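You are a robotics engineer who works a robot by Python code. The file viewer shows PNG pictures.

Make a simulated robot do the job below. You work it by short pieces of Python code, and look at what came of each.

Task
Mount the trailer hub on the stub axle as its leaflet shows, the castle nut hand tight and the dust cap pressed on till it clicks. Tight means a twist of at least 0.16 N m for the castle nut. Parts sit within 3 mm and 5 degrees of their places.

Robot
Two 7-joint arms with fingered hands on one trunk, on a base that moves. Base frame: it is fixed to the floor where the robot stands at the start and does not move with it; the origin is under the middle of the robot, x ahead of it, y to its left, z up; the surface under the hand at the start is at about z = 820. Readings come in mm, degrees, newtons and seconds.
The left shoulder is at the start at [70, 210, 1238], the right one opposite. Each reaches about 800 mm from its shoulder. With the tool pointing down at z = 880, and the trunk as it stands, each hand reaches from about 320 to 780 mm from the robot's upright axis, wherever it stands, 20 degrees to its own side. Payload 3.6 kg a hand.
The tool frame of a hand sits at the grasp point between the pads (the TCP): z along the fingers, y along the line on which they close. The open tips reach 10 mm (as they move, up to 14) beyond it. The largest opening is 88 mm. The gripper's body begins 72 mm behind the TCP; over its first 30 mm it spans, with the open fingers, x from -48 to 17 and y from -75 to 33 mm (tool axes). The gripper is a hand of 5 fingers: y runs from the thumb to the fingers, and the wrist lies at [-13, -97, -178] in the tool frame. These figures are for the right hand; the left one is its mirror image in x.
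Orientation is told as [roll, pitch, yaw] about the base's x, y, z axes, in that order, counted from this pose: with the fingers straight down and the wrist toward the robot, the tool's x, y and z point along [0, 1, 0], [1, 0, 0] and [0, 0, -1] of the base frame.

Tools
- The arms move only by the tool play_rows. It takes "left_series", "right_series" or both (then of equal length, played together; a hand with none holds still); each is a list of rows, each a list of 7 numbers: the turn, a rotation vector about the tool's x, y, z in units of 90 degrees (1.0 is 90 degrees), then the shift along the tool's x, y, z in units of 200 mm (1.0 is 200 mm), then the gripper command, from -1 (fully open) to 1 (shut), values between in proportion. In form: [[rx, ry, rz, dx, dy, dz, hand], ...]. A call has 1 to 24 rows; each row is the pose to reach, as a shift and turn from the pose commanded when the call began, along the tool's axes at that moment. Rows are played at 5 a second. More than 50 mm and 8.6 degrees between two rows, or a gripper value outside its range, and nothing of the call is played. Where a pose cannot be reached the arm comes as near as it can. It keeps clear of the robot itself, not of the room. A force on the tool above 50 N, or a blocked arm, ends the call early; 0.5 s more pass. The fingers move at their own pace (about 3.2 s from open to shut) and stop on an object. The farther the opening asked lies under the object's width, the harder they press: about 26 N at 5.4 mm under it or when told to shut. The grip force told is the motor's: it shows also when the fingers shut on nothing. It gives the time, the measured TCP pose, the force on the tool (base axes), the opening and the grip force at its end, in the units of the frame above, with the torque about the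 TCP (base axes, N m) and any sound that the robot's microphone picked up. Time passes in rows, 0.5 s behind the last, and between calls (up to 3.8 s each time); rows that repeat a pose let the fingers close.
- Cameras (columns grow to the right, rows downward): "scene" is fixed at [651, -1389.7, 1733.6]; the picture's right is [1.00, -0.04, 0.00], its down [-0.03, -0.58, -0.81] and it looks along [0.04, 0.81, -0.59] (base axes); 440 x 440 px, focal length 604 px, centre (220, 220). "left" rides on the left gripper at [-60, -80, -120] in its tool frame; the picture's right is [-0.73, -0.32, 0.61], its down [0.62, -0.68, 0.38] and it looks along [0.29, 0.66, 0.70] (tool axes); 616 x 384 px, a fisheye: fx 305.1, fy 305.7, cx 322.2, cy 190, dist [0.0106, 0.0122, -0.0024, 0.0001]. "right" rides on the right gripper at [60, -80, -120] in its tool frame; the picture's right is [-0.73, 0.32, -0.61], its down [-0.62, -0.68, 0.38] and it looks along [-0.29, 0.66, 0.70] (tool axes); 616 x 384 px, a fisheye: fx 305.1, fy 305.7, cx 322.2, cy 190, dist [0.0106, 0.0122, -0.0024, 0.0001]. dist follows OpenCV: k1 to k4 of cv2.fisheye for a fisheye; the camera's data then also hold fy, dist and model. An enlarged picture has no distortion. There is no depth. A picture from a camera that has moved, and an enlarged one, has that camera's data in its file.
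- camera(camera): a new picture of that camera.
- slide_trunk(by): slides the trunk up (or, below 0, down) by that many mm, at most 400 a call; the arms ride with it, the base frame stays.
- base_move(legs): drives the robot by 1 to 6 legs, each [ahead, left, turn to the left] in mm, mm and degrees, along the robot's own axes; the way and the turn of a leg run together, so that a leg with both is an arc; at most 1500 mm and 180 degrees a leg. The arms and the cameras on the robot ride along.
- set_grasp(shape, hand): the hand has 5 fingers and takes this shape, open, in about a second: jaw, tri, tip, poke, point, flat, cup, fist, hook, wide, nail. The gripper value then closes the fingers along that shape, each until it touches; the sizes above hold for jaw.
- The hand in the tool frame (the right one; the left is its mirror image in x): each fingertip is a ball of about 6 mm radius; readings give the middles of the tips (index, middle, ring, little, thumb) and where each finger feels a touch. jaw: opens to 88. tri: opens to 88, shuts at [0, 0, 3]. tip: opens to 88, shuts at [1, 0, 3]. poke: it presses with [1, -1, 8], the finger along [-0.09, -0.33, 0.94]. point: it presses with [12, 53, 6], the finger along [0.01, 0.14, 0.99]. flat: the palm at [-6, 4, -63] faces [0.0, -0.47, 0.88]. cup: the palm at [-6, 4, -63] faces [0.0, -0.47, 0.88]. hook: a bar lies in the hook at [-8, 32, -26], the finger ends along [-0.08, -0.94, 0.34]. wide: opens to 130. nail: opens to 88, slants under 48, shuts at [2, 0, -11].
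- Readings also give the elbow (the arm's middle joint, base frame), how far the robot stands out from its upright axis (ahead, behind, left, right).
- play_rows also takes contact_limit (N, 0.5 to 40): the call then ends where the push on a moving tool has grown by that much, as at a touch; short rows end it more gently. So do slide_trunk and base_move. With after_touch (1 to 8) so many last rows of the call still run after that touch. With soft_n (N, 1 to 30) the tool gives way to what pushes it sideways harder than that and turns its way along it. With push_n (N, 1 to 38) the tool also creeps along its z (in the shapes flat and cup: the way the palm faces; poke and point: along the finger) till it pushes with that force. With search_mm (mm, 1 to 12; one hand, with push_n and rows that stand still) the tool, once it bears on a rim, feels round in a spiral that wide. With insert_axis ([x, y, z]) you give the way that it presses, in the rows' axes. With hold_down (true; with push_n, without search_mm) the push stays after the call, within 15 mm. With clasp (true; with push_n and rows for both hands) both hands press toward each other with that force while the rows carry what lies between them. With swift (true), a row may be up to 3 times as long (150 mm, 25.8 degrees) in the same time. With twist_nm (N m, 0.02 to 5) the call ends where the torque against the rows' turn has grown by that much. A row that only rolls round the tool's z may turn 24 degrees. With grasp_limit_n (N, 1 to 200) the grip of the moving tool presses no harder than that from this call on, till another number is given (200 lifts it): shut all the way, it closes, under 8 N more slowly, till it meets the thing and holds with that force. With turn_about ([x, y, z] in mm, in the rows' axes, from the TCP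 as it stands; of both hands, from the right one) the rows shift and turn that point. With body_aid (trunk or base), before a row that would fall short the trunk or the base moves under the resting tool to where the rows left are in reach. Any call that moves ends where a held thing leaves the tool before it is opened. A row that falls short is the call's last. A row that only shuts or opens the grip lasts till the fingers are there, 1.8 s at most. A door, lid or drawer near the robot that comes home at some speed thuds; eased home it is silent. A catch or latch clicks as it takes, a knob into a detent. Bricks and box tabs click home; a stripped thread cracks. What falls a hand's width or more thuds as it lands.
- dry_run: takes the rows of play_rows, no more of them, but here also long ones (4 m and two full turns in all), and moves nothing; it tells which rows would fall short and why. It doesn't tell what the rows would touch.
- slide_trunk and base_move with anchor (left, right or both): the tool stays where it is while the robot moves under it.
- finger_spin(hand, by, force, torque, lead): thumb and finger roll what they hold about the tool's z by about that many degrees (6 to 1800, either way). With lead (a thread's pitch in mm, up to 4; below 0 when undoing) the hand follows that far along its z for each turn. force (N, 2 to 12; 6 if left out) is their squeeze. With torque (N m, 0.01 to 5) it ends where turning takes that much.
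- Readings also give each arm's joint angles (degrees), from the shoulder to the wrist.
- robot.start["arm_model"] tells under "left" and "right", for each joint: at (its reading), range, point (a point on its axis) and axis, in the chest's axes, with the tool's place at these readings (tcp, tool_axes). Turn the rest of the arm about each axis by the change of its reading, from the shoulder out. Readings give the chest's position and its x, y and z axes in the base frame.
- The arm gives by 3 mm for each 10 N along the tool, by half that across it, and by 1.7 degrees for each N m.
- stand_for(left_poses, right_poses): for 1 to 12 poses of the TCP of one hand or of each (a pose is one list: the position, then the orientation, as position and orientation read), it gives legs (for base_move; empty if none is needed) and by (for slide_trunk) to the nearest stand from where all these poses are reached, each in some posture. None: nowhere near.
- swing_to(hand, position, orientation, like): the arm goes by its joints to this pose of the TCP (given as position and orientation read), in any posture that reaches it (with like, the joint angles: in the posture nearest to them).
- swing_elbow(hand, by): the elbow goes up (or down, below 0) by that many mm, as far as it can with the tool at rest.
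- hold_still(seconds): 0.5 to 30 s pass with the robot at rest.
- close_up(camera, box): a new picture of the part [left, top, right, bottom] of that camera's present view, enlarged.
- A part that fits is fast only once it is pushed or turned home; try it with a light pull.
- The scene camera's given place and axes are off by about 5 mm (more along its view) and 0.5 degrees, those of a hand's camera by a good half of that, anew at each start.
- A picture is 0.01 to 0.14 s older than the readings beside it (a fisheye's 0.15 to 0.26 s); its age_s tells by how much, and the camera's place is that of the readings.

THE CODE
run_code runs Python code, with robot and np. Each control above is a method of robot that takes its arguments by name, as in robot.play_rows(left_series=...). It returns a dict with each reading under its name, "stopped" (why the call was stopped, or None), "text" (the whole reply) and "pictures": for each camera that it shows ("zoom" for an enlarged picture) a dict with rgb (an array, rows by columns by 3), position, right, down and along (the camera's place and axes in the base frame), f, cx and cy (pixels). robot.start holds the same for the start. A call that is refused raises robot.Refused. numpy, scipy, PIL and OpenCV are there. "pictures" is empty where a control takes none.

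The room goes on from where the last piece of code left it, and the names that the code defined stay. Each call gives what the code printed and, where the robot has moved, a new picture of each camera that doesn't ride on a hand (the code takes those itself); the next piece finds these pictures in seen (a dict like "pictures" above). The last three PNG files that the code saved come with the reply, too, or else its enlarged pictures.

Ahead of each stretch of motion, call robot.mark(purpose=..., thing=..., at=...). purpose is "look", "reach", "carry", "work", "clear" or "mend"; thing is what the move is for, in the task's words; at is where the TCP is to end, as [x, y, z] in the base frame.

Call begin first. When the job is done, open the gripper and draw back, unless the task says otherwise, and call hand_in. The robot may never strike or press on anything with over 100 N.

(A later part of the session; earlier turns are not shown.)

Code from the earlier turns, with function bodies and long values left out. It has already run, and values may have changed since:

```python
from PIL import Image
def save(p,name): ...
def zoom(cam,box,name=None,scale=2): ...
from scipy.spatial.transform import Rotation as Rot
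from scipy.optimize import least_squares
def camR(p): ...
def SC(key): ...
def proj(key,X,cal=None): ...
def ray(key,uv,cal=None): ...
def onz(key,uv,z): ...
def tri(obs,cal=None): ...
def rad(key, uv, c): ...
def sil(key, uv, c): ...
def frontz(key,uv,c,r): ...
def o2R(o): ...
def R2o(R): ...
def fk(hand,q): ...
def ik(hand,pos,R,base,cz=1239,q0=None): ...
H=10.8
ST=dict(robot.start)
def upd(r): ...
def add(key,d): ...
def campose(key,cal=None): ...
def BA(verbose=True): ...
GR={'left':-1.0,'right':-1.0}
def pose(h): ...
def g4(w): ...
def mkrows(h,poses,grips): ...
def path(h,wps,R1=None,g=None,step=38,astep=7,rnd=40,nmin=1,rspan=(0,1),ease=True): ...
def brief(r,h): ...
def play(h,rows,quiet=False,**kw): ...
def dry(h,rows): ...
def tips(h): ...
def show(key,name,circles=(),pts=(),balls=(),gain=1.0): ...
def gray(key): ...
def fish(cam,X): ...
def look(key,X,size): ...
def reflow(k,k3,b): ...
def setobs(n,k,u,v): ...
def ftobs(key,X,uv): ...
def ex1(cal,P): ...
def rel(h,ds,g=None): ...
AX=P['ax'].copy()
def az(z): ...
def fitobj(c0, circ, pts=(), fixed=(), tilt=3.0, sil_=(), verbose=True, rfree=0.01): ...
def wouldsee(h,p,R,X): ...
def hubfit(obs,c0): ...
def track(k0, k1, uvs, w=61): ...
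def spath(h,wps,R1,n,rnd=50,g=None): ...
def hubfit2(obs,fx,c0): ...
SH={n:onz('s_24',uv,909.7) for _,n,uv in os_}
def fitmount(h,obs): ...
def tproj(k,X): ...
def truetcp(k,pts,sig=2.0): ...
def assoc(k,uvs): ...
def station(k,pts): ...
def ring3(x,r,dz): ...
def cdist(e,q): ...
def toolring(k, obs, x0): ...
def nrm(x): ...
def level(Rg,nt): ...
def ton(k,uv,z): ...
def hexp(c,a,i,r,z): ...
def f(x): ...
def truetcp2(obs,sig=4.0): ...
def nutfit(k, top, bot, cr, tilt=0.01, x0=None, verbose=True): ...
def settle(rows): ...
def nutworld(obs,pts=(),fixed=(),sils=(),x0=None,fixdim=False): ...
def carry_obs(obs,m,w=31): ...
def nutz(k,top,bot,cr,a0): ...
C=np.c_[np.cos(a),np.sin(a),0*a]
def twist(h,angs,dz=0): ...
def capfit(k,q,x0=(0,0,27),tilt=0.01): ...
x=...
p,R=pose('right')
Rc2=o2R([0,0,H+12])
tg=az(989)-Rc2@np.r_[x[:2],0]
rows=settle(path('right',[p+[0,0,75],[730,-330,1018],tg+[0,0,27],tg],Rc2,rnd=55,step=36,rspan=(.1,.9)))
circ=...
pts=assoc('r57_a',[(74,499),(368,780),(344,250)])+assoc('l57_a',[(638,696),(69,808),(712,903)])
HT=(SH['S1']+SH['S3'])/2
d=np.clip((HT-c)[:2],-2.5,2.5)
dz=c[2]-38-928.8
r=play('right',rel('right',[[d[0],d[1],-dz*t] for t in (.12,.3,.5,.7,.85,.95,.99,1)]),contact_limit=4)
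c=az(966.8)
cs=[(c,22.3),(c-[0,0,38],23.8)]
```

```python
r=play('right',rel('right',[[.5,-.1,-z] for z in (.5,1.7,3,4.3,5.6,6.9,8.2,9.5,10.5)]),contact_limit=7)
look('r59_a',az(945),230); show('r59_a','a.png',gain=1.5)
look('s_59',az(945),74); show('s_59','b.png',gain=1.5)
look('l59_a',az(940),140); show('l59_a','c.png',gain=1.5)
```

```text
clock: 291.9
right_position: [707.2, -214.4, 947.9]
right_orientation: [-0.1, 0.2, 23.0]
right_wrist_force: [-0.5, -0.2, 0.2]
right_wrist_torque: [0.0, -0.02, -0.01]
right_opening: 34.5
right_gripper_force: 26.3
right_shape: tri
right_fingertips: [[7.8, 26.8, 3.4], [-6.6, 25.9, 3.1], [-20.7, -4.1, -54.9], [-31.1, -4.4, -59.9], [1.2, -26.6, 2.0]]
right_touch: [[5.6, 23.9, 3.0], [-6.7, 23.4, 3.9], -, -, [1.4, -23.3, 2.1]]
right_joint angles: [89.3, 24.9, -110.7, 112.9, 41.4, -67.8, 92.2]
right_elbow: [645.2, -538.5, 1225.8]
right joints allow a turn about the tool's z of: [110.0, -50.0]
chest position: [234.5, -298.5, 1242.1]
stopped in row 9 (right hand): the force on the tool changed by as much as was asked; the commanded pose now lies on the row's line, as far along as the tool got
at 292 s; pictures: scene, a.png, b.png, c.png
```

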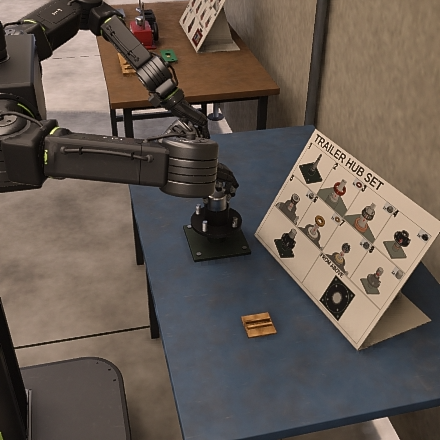

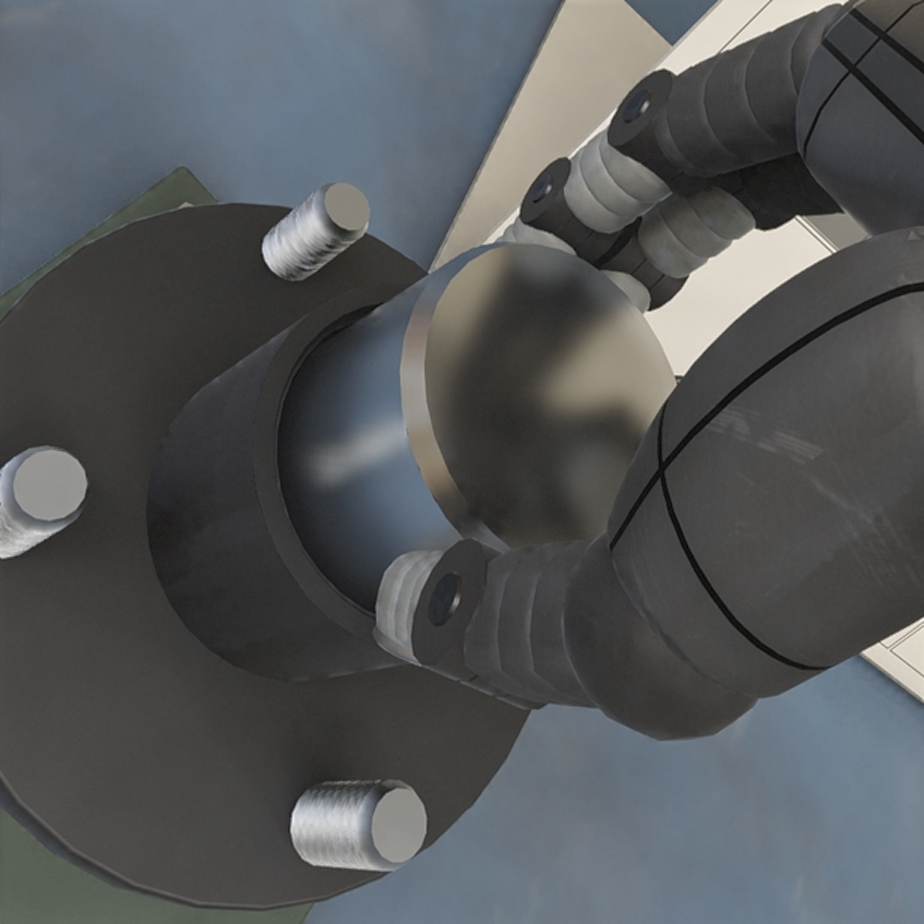

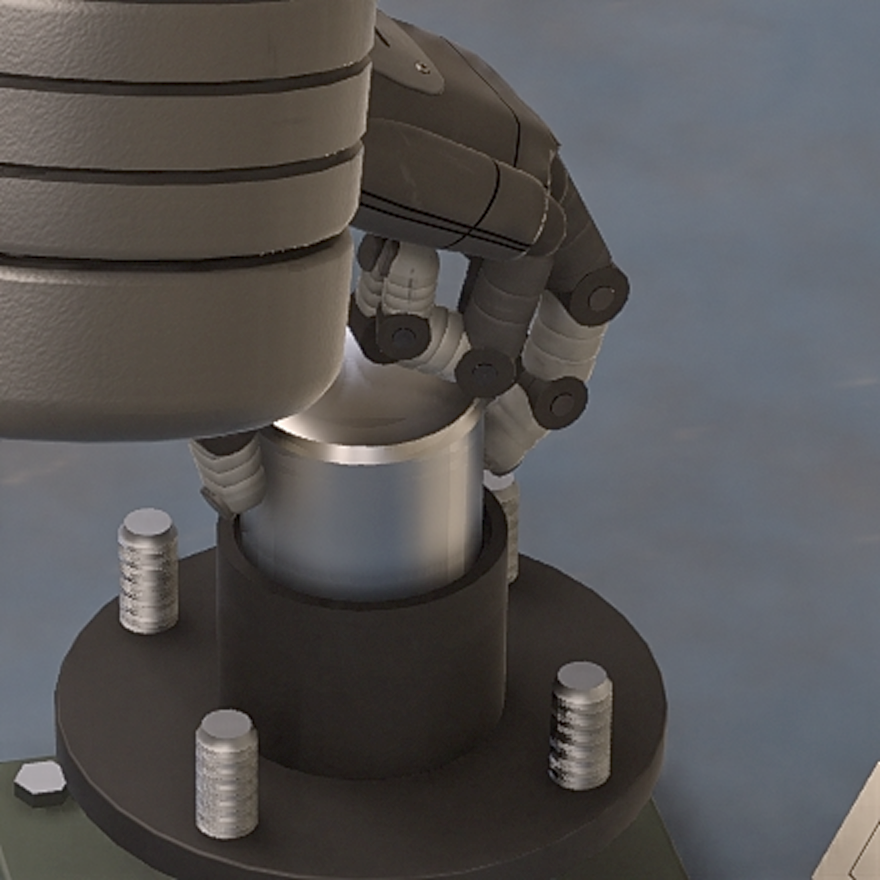

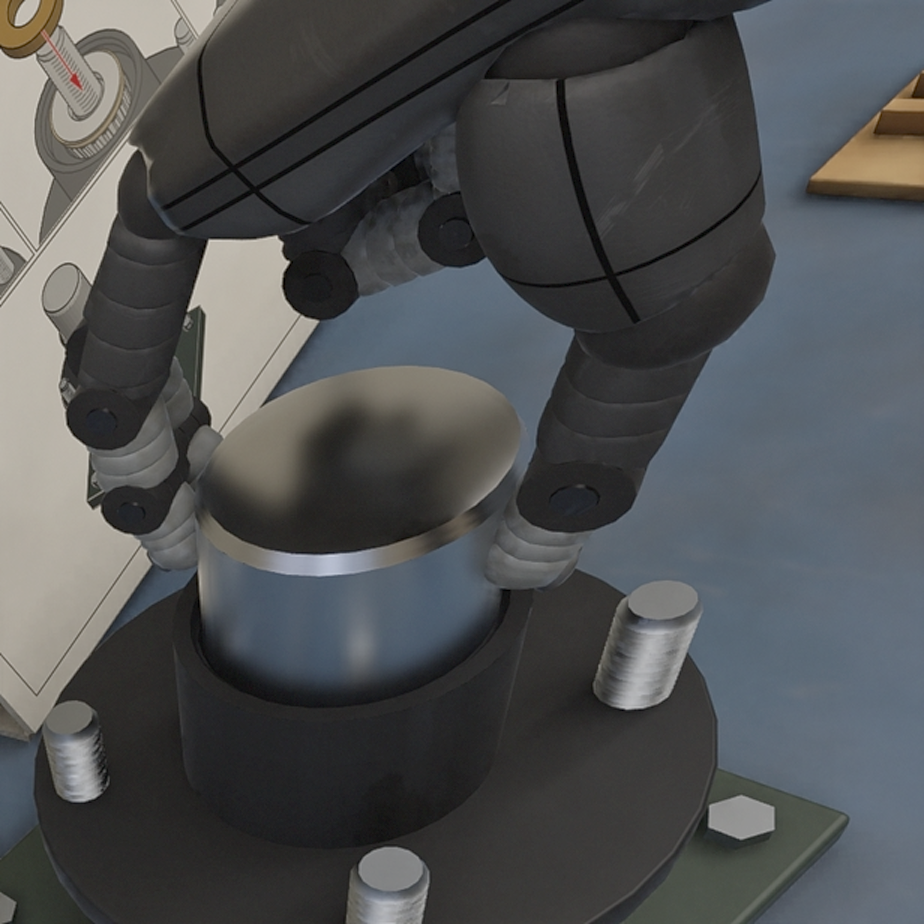

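```python
robot.mark(purpose='work',thing='dust cap',at=[708,-214,944])
r=play('right',rel('right',[[0,0,0]]*10),push_n=22)
look('r60_a',az(945),230); show('r60_a','a.png',gain=1.5)
look('s_60',az(945),74); show('s_60','b.png',gain=1.5)
look('l60_a',az(940),140); show('l60_a','c.png',gain=1.5)
```

```text
clock: 294.1
right_position: [708.8, -213.5, 945.6]
right_orientation: [0.0, -0.2, 22.9]
right_wrist_force: [-0.8, 0.2, 20.2]
right_mean force: [0.7, 0.11, 17.1]
right_wrist_torque: [0.0, -0.05, -0.02]
right_opening: 34.4
right_gripper_force: 25.9
right_shape: tri
right_fingertips: [[8.3, 25.9, 3.1], [-6.6, 25.9, 3.1], [-20.7, -4.1, -54.9], [-31.1, -4.4, -59.9], [-0.4, -25.6, 2.3]]
right_touch: [[6.0, 24.1, 3.2], [-6.0, 22.6, 3.2], -, -, [0.9, -22.3, 2.1]]
right_joint angles: [88.4, 24.8, -110.7, 112.2, 40.3, -67.4, 92.2]
right_elbow: [644.6, -541.0, 1225.7]
right joints allow a turn about the tool's z of: [110.0, -50.0]
chest position: [231.4, -297.7, 1239.7]
heard: snap
at 294 s; pictures: scene, a.png, b.png, c.png
```

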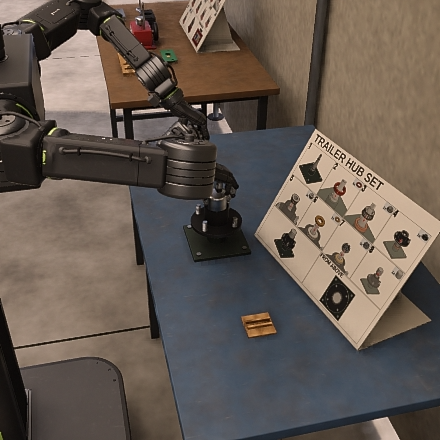

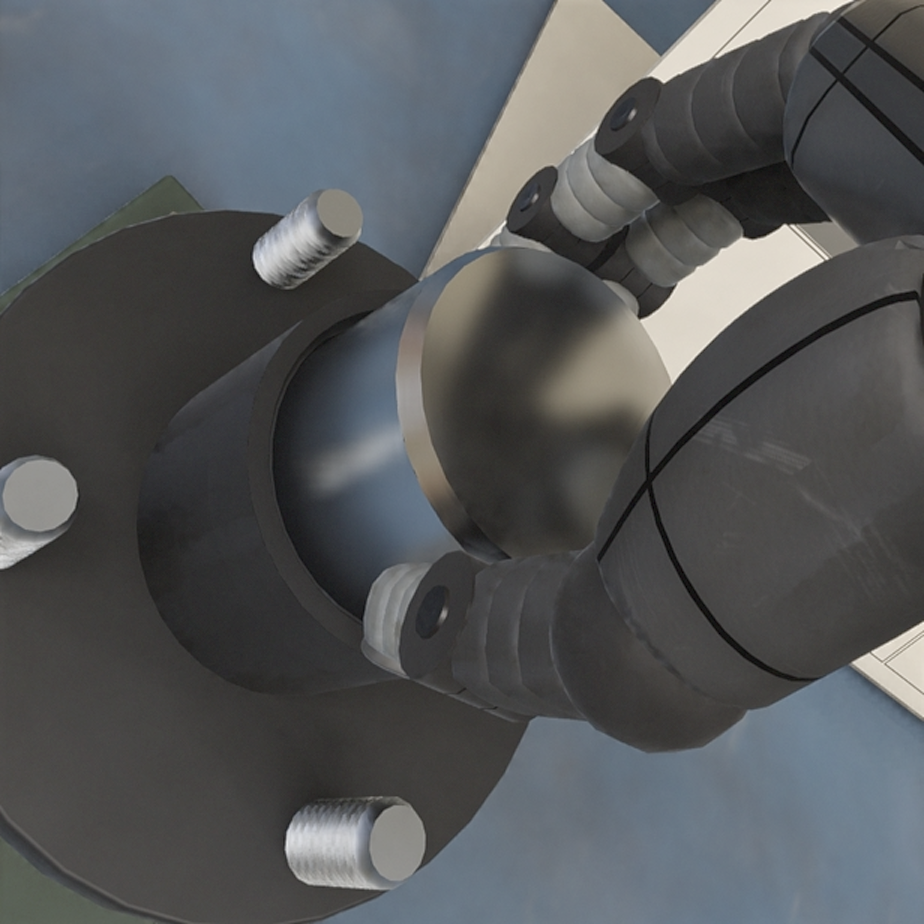

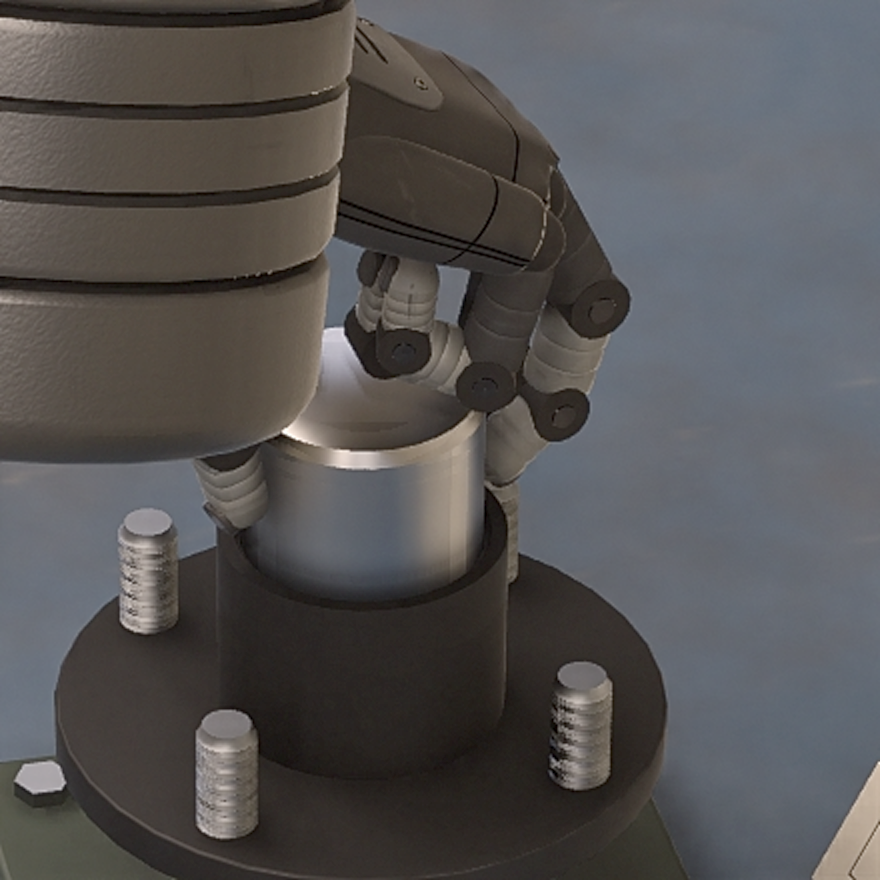

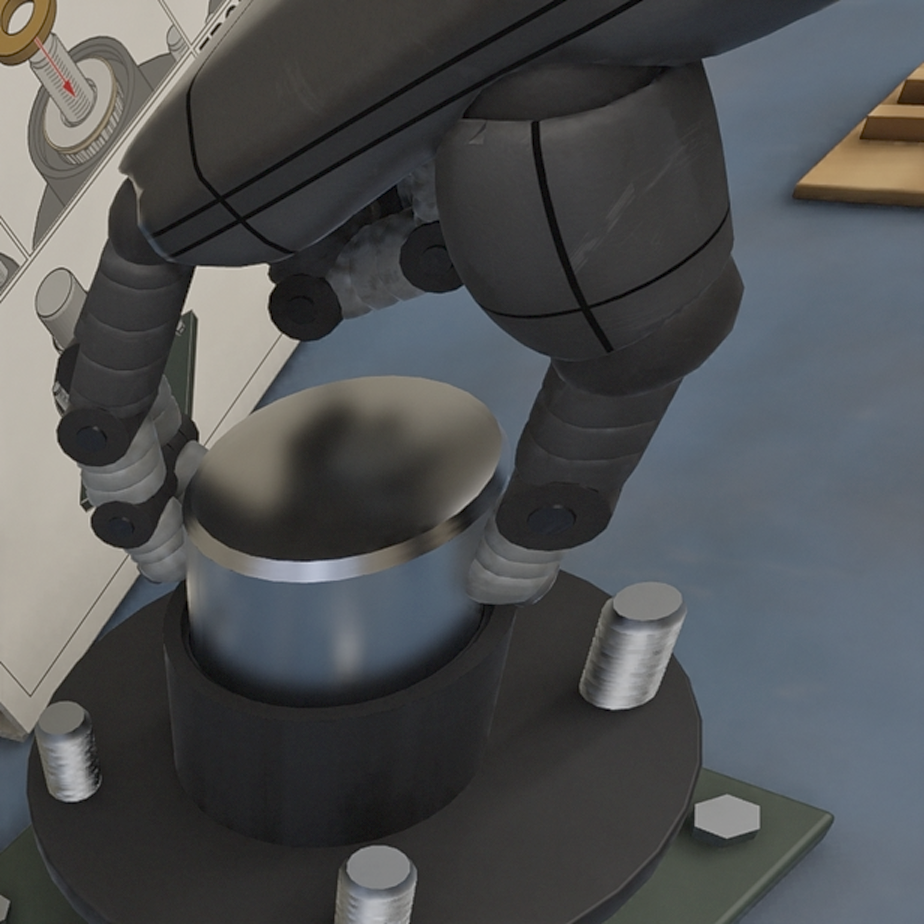

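```python
print({k:v for k,v in ST.items() if k not in('pictures','text')} if isinstance(ST,dict) else ST)
print(GR, g4(66), g4(26))
```

```text
{'stopped': None, 'clock': 294.1, 'left_position': [658.4, -48.4, 991.7], 'left_orientation': [-12.1, 0.0, -3.7], 'left_wrist_force': [0.6, -0.1, -0.2], 'left_wrist_torque': [-0.01, 0.0, 0.03], 'left_opening': 41.6, 'left_gripper_force': 0.1, 'left_shape': 'tip', 'left_fingertips': [[0.5, 27.2, 3.9], [7.2, -2.6, -39.8], [20.4, -5.9, -46.2], [30.9, -7.2, -51.9], [-0.2, -27.7, 2.7]], 'left_joint angles': [104.4, 60.9, -123.1, 125.6, 51.3, -40.4, 72.6], 'left_elbow': [376.2, 203.5, 1268.2], 'right_position': [708.8, -213.5, 945.6], 'right_orientation': [0.0, -0.2, 22.9], 'right_wrist_force': [-0.8, 0.2, 20.2], 'right_wrist_torque': [0.0, -0.05, -0.02], 'right_opening': 34.4, 'right_gripper_force': 25.9, 'right_shape': 'tri', 'right_fingertips': [[8.3, 25.9, 3.1], [-6.6, 25.9, 3.1], [-20.7, -4.1, -54.9], [-31.1, -4.4, -59.9], [-0.4, -25.6, 2.3]], 'right_joint angles': [88.4, 24.8, -110.7, 112.2, 40.3, -67.4, 92.2], 'right_elbow': [644.6, -541.0, 1225.7], 'trunk travel left (down, up)': [-777.0, 163.0], 'robot x, y, heading': [228.1, -297.4, 11.0], 'stands out': [542.0, 267.0, 540.0, 380.0], 'chest position': [231.4, -297.7, 1239.7], 'chest axes': [[0.9813, 0.1926, -0.0004], [-0.1926, 0.9813, -0.0009], [0.0002, 0.0009, 1.0]], 'arm_model': {'left': {'at': [119.15, 42.64, -99.04, 121.72, 77.31, -80.93, 80.55], 'range': [[-66.0, 170.0], [-23.0, 147.0], [-147.0, 147.0], [2.0, 144.0], [-164.0, 164.0], [-81.0, 81.0], [-172.0, 172.0]], 'point': [[66.9, 142.9, 0.3], [66.9, 210.8, 0.2], [126.0, 273.1, 33.3], [283.0, 397.5, 116.1], [329.9, 312.4, 125.4], [374.3, 119.5, 120.0], [407.6, 119.5, 76.2]], 'axis': [[0.0, -1.0, 0.0004], [-0.4892, 0.0004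, 0.8722], [-0.6416, -0.6776, -0.3596], [0.3903, 0.1152, -0.9135], [-0.2244, 0.9741, 0.027], [-0.7854, -0.1644, -0.5967], [-0.605, 0.0003, 0.7962]], 'slides': [False, False, False, False, False, False, False], 'tcp': [471.9, 106.8, -57.4], 'tool_axes': [[0.0001, 1.0, -0.0003], [1.0, -0.0001, 0.004], [0.004, -0.0003, -1.0]]}, 'right': {'at': [-18.46, 133.58, 19.14, 119.11, 92.39, -41.05, 56.64], 'range': [[-66.0, 170.0], [-23.0, 147.0], [-147.0, 147.0], [2.0, 144.0], [-164.0, 164.0], [-81.0, 81.0], [-172.0, 172.0]], 'point': [[66.9, -141.9, 0.4], [66.9, -209.8, 0.4], [86.9, -276.4, 60.7], [161.7, -425.4, 199.2], [250.2, -389.3, 179.3], [397.5, -280.5, 103.8], [430.8, -280.4, 60.1]], 'axis': [[0.0, -1.0, 0.0004], [-0.9493, 0.0001, 0.3143], [0.2167, -0.7241, 0.6547], [-0.0961, 0.6516, 0.7525], [0.7434, 0.5497, -0.381], [0.6653, -0.5495, 0.5054], [0.6056, 0.0013, -0.7958]], 'slides': [False, False, False, False, False, False, False], 'tcp': [495.2, -267.6, -73.5], 'tool_axes': [[-0.0012, 1.0, 0.0008], [1.0, 0.0012, 0.0047], [0.0047, 0.0008, -1.0]]}}, "left joints allow a turn about the tool's z of": [20.0, -150.0], 'left_mean force': [0.18, -0.02, -0.07], 'left_touch': [[0.2, 13.2, 3.2], None, None, None, [-3.8, -13.1, 2.5]], 'right_mean force': [0.7, 0.11, 17.1], 'stopped in row 6 (left hand)': "the force on the tool changed by as much as was asked; the commanded pose now lies on the row's line, as far along as the tool got", "right joints allow a turn about the tool's z of": [110.0, -50.0], 'right_touch': [[6.0, 24.1, 3.2], [-6.0, 22.6, 3.2], None, None, [0.9, -22.3, 2.1]], 'stopped in row 12 (left hand)': "the force on the tool changed by as much as was asked; the commanded pose now lies on the row's line, as far along as the tool got", 'stopped in row 10 (left hand)': "the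 force on the tool changed by as much as was asked; the commanded pose now lies on the row's line, as far along as the tool got", 'stopped in row 6 (right hand)': "the force on the tool changed by as much as was asked; the commanded pose now lies on the row's line, as far along as the tool got", 'fingers rolled': 400.0, 'strokes': 16, 'stopped in row 8 (left hand)': 'the torque grew by the amount asked; the commanded pose is now the measured one', 'stopped in row 9 (right hand)': "the force on the tool changed by as much as was asked; the commanded pose now lies on the row's line, as far along as the tool got", 'heard': 'snap'}
{'left': 0.045454545454545414, 'right': 0.40909090909090906} -0.5 0.40909090909090906
at 294 s; pictures: none, as the robot has not moved
```

```python
robot.mark(purpose='work',thing='dust cap',at=[708.8,-213.5,946.5])
r=play('right',rel('right',[[0,0,d] for d in (2,4,5.5,6.3,6.3,6.3)]))
```

```text
clock: 295.4
right_position: [708.3, -214.6, 946.2]
right_orientation: [-0.1, -0.1, 23.0]
right_wrist_force: [-0.2, 1.6, 8.6]
right_mean force: [0.63, 1.71, 8.06]
right_wrist_torque: [0.03, -0.05, -0.02]
right_opening: 34.3
right_gripper_force: 26.3
right_shape: tri
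right_fingertips: [[8.5, 26.6, 3.3], [-6.6, 25.9, 3.1], [-20.7, -4.1, -54.9], [-31.1, -4.4, -59.9], [-0.4, -25.6, 2.3]]
right_touch: [[7.0, 24.2, 3.6], [-6.0, 23.5, 3.0], -, -, [1.0, -22.9, 1.6]]
right_joint angles: [88.6, 25.0, -110.5, 112.7, 40.7, -67.7, 92.1]
right_elbow: [644.3, -538.9, 1224.5]
right joints allow a turn about the tool's z of: [110.0, -50.0]
chest position: [233.8, -297.7, 1241.3]
at 295 s; pictures: scene
```

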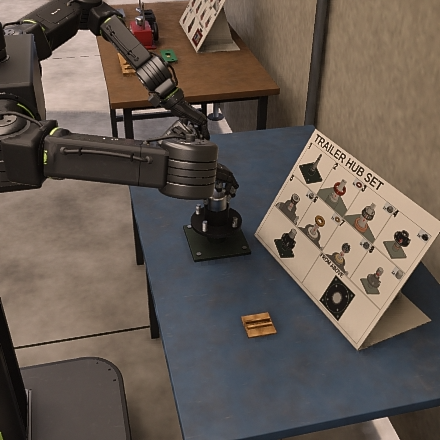

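```python
r=play('right',rel('right',[[0,0,d] for d in (2,3.8,4.8,5.3,5.3,5.3)]))
look('l70_a',az(940),200); show('l70_a','a.png',circles=[(az(959),22.3)],gain=1.4)
```

```text
clock: 296.7
right_position: [708.9, -213.3, 947.4]
right_orientation: [-0.1, 0.1, 23.0]
right_wrist_force: [1.0, 2.3, -1.3]
right_mean force: [0.27, 1.59, -1.06]
right_wrist_torque: [0.03, -0.05, 0.01]
right_opening: 34.3
right_gripper_force: 26.0
right_shape: tri
right_fingertips: [[8.5, 26.6, 3.3], [-6.6, 25.9, 3.1], [-20.7, -4.1, -54.9], [-31.1, -4.4, -59.9], [-0.4, -25.6, 2.3]]
right_touch: [[6.3, 23.2, 3.8], [-5.7, 22.3, 3.2], -, -, [1.4, -23.5, 1.7]]
right_joint angles: [88.7, 25.0, -110.3, 112.9, 41.0, -68.0, 92.0]
right_elbow: [646.0, -540.4, 1221.7]
right joints allow a turn about the tool's z of: [110.0, -50.0]
chest position: [233.7, -297.0, 1241.0]
at 297 s; pictures: scene, a.png
```

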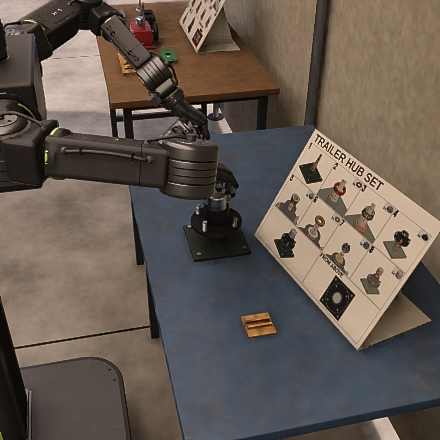

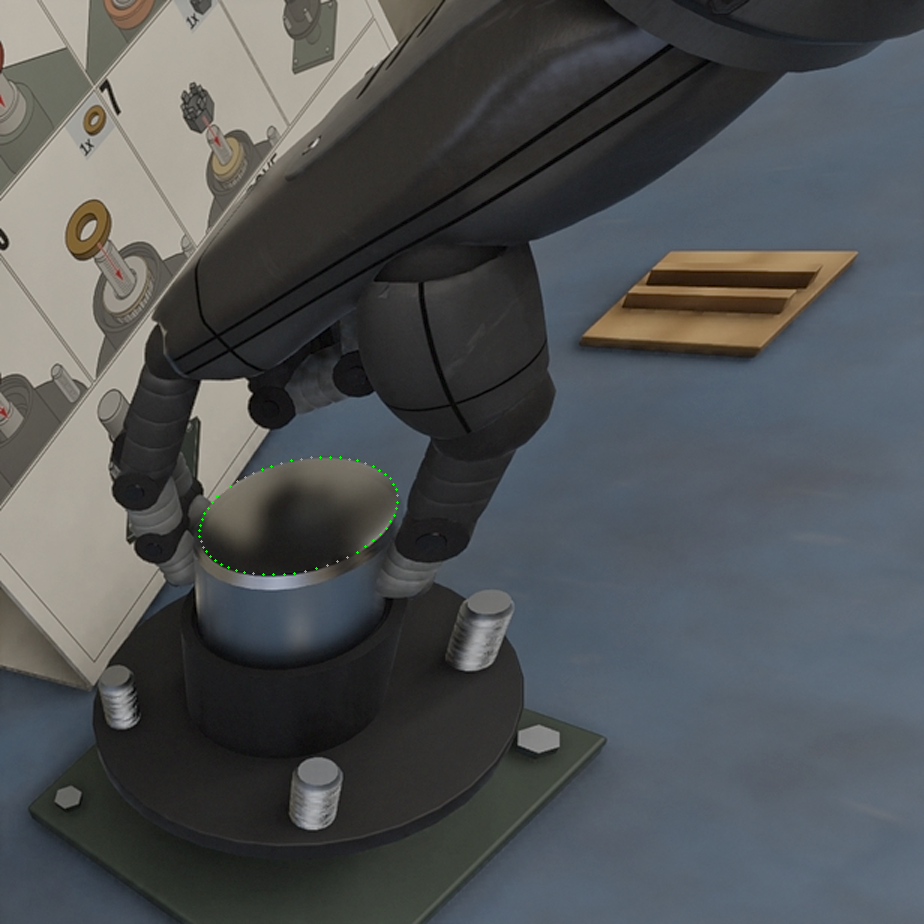

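```python
r=play('right',rel('right',[[0,0,d] for d in (0.7,1.2,1.2,1.2)]))
look('l70_b',az(940),120); show('l70_b','a.png',circles=[(az(959),22.3)],gain=1.4)
```

```text
clock: 297.6
right_position: [708.9, -213.5, 947.7]
right_orientation: [-0.2, 0.1, 23.0]
right_wrist_force: [1.5, 3.1, -3.7]
right_mean force: [0.91, 2.89, -3.35]
right_wrist_torque: [0.04, -0.07, -0.01]
right_opening: 34.3
right_gripper_force: 26.0
right_shape: tri
right_fingertips: [[8.5, 26.6, 3.3], [-6.6, 25.9, 3.1], [-20.7, -4.1, -54.9], [-31.1, -4.4, -59.9], [1.0, -26.0, 2.8]]
right_touch: [[7.4, 24.2, 2.8], [-5.9, 22.5, 2.2], -, -, [1.3, -23.2, 1.9]]
right_joint angles: [88.8, 25.1, -110.3, 113.0, 41.0, -68.0, 92.0]
right_elbow: [643.7, -539.4, 1225.3]
right joints allow a turn about the tool's z of: [110.0, -50.0]
chest position: [234.0, -296.7, 1241.0]
at 298 s; pictures: scene, a.png
```

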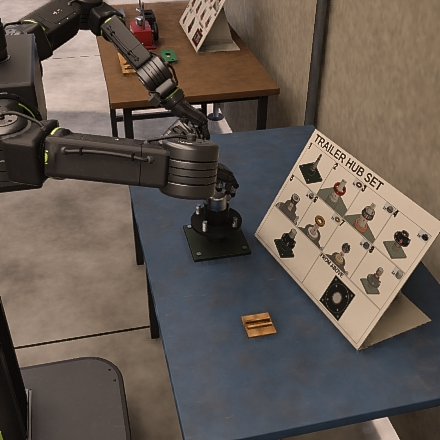

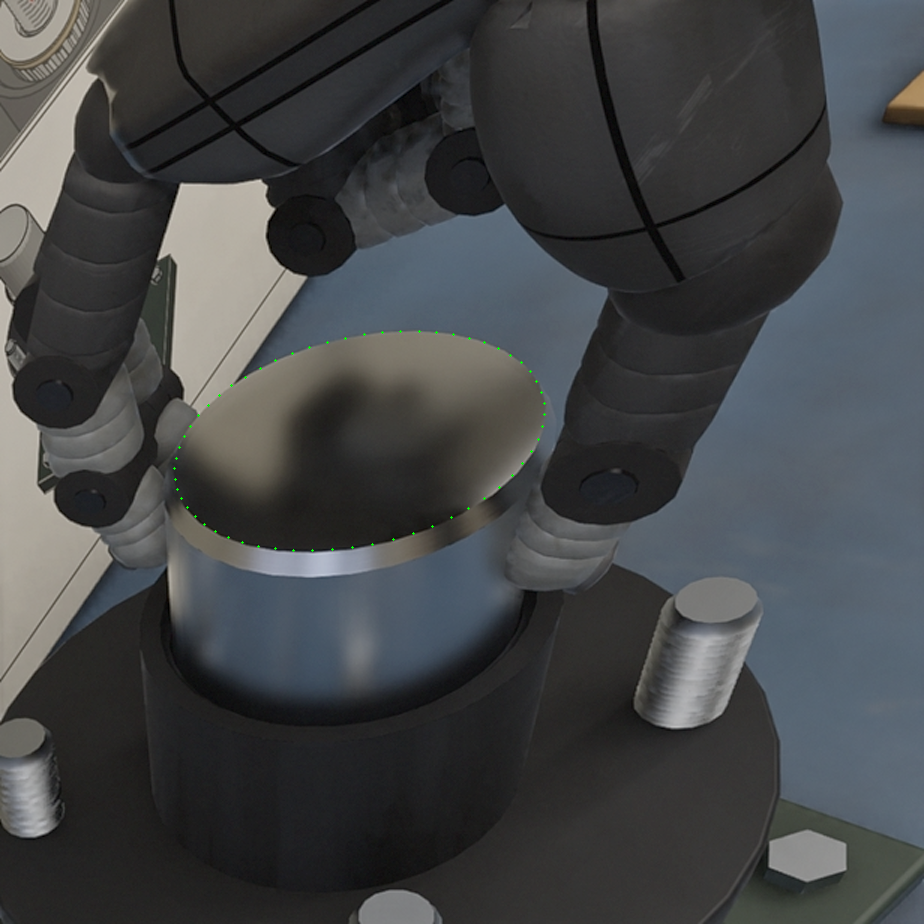

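```python
END=[670,-400,1025]
rows=path('right',[[708.9,-213.5,1025],END],g=-1,rnd=30,step=36)
print(len(rows)); print(dry('right',rows))
robot.mark(purpose='clear',thing='dust cap',at=END)
r=play('right',rel('right',[[0,0,-1.2]]*6,g=g4(66)))
if ST['right_opening']>58 and not r['stopped']:
    p,_=pose('right')
    rows=path('right',[[p[0],p[1],1025],END],g=-1,rnd=30,step=36)
    r=play('right',rows)
look('l71_a',az(915),180); show('l71_a','a.png',circles=[(az(959),22.3)],pts=list(SH),gain=1.4)
look('s_71',az(890),110); show('s_71','b.png',circles=[(az(959),22.3)],pts=list(SH),gain=1.6)
```

```text
9
9 every row is in reach
right fingertips at the last pose, as now bent (base frame): [[691.0, -383.0, 1023.0], [696.0, -397.0, 1023.0], [674.0, -422.0, 1081.0], [678.0, -431.0, 1086.0], [645.0, -410.0, 1024.0]]
None
clock: 299.4
right_position: [709.5, -214.0, 948.1]
right_orientation: [-0.1, 0.2, 23.0]
right_wrist_force: [0.3, -0.5, -0.5]
right_mean force: [0.13, 0.3, 0.05]
right_wrist_torque: [-0.03, 0.02, -0.04]
right_opening: 69.3
right_gripper_force: 0.1
right_shape: tri
right_fingertips: [[6.9, 39.5, 3.6], [-6.8, 40.3, 3.9], [-20.5, -4.4, -46.3], [-29.8, -7.2, -53.0], [0.4, -39.7, 2.7]]
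right_joint angles: [88.8, 25.0, -110.2, 112.8, 41.2, -68.0, 91.8]
right_elbow: [645.6, -540.7, 1225.7]
right joints allow a turn about the tool's z of: [110.0, -50.0]
chest position: [233.4, -297.5, 1241.0]
clock: 301.8
right_position: [669.5, -402.4, 1024.1]
right_orientation: [-0.1, 0.1, 23.0]
right_wrist_force: [-0.9, 1.0, -0.3]
right_wrist_torque: [0.0, -0.05, 0.0]
right_opening: 82.3
right_gripper_force: 0.1
right_shape: tri
right_fingertips: [[8.3, 48.1, 3.2], [-7.5, 49.5, 4.1], [-20.5, -4.4, -46.3], [-31.2, -7.5, -52.5], [0.4, -50.2, 1.9]]
right_joint angles: [106.0, 67.1, -116.7, 142.3, 47.9, -64.0, 74.8]
right_elbow: [533.0, -732.5, 1267.1]
right joints allow a turn about the tool's z of: [110.0, -170.0]
chest position: [234.1, -298.7, 1239.8]
Traceback (most recent call last):
  File "code113", line 10, in <module>
    look('l71_a',az(915),180); show('l71_a','a.png',circles=[(az(959),22.3)],pts=list(SH),gain=1.4)
                               ~~~~^^^^^^^^^^^^^^^^^^^^^^^^^^^^^^^^^^^^^^^^^^^^^^^^^^^^^^^^^^^^^^^^
  File "code15", line 15, in show
    q=proj(key,c)[0]; cv2.drawMarker(im,(int(q[0]),int(q[1])),(255,255,0),cv2.MARKER_CROSS,10,1)
      ~~~~^^^^^^^
  File "code8", line 14, in proj
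    p=Z[key]; t,R=campose(key,cal); q=(np.atleast_2d(X)-t)@R
                                       ~~~~~~~~~~~~~~~~^~
numpy._core._exceptions._UFuncNoLoopError: ufunc 'subtract' did not contain a loop with signature matching types (dtype('<U2'), dtype('float64')) -> None
at 302 s; pictures: scene, 524_zoom.png
```

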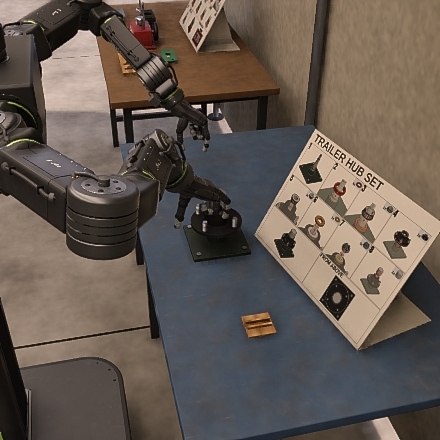

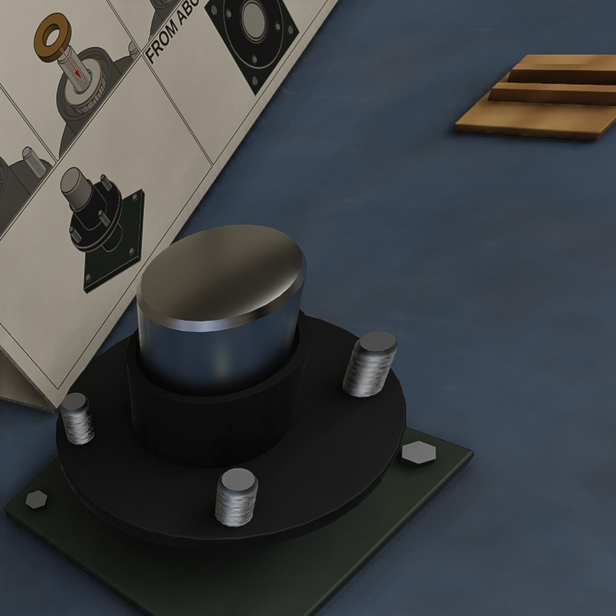

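```python
print(SH)
pts=[np.array(v,float) for v in SH.values()]
look('l71_a',az(905),200); show('l71_a','a.png',circles=[(az(959),22.3)],pts=pts,gain=1.4)
try:
    print(fish('right',az(905)))
    look('r71_a',az(905),200); show('r71_a','b.png',circles=[(az(959),22.3)],pts=pts,gain=1.4)
except Exception as e: print(e)
im=np.vstack([np.asarray(robot.camera(camera=c)['pictures'][c]['rgb']).astype(np.uint8) for c in('left','right')])
Image.fromarray(im).resize((924,1152)).save('c.png')
```

```text
{'S1': array([ 666.62760804, -184.28994994,  909.7       ]), 'S2': array([ 680.75357094, -254.35594947,  909.7       ]), 'S3': array([ 751.18187036, -240.34240221,  909.7       ]), 'S4': array([ 737.05590746, -170.27640268,  909.7       ])}
[164.71680976  87.15314001]
at 302 s; pictures: a.png, b.png, c.png
```

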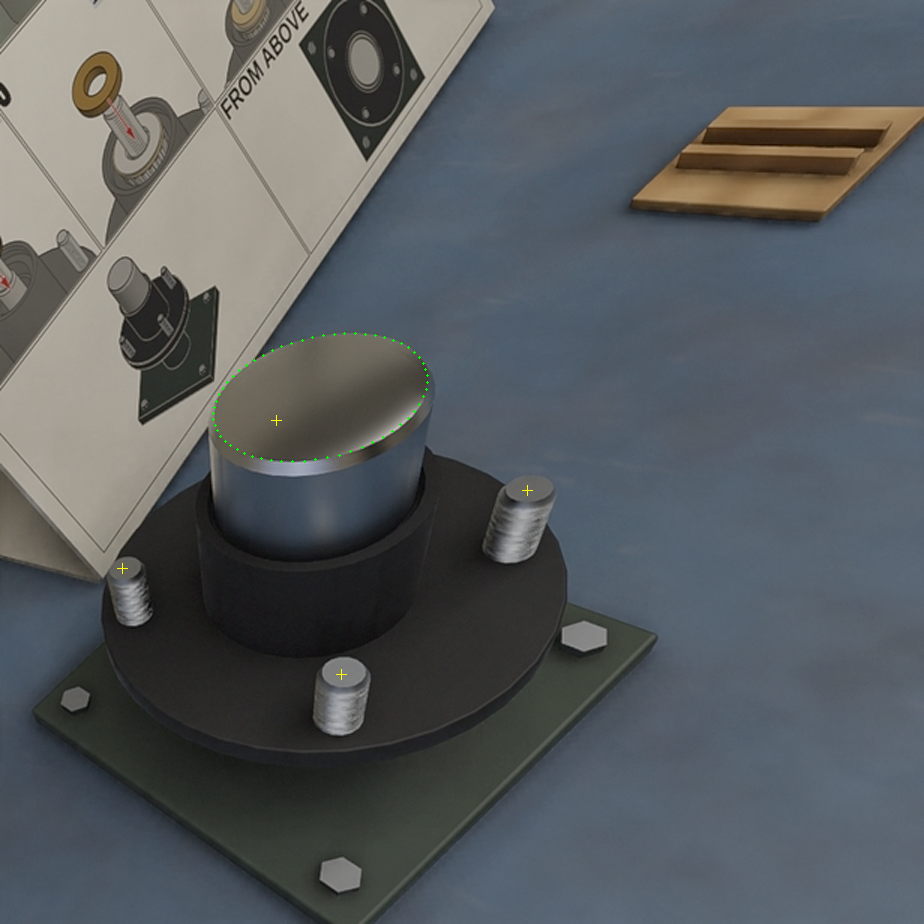

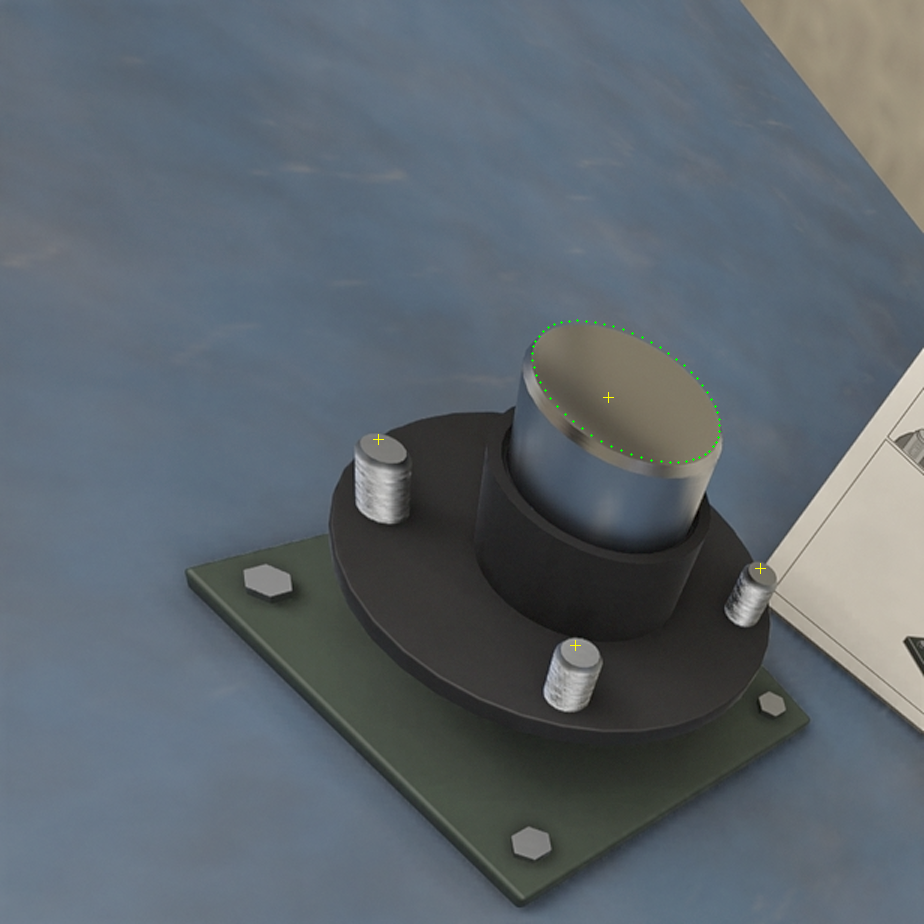

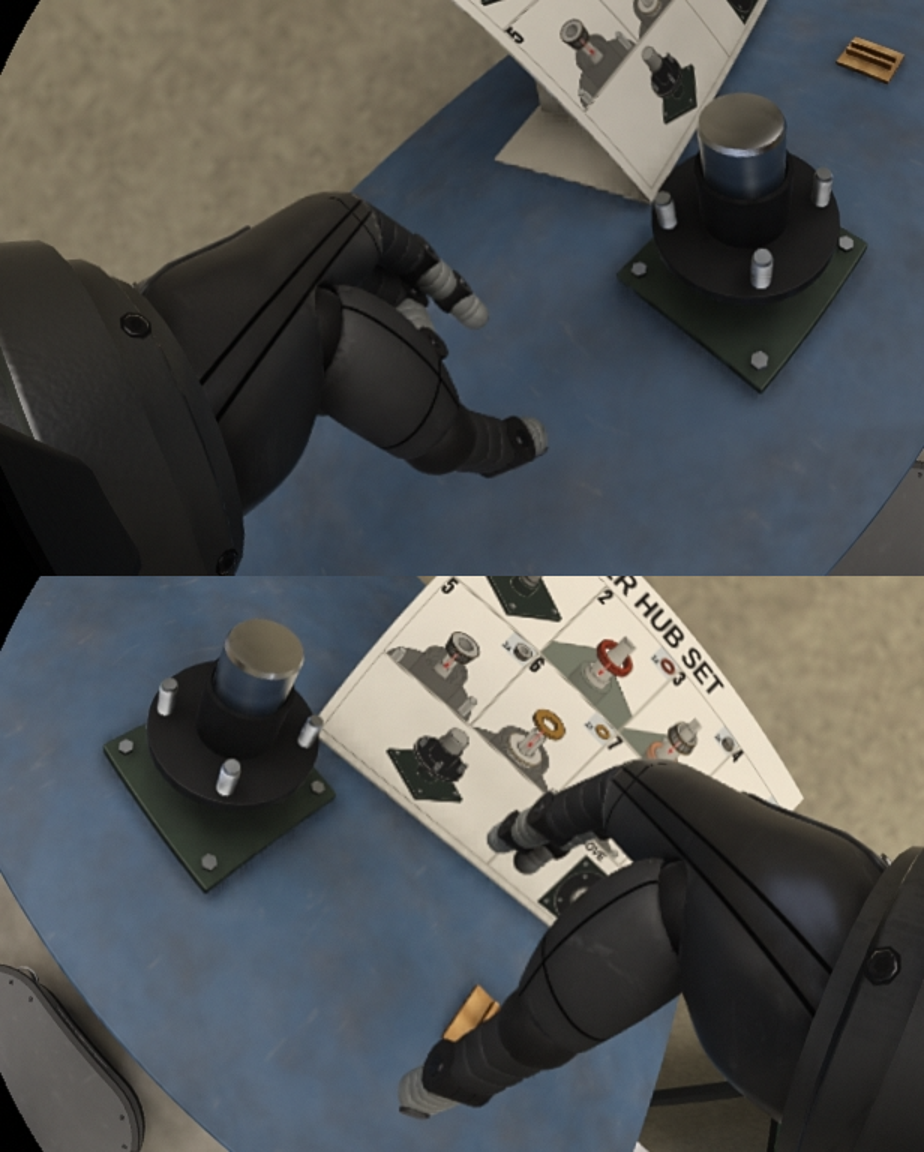

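Request:
hand_in()

```text
Handed in.
```

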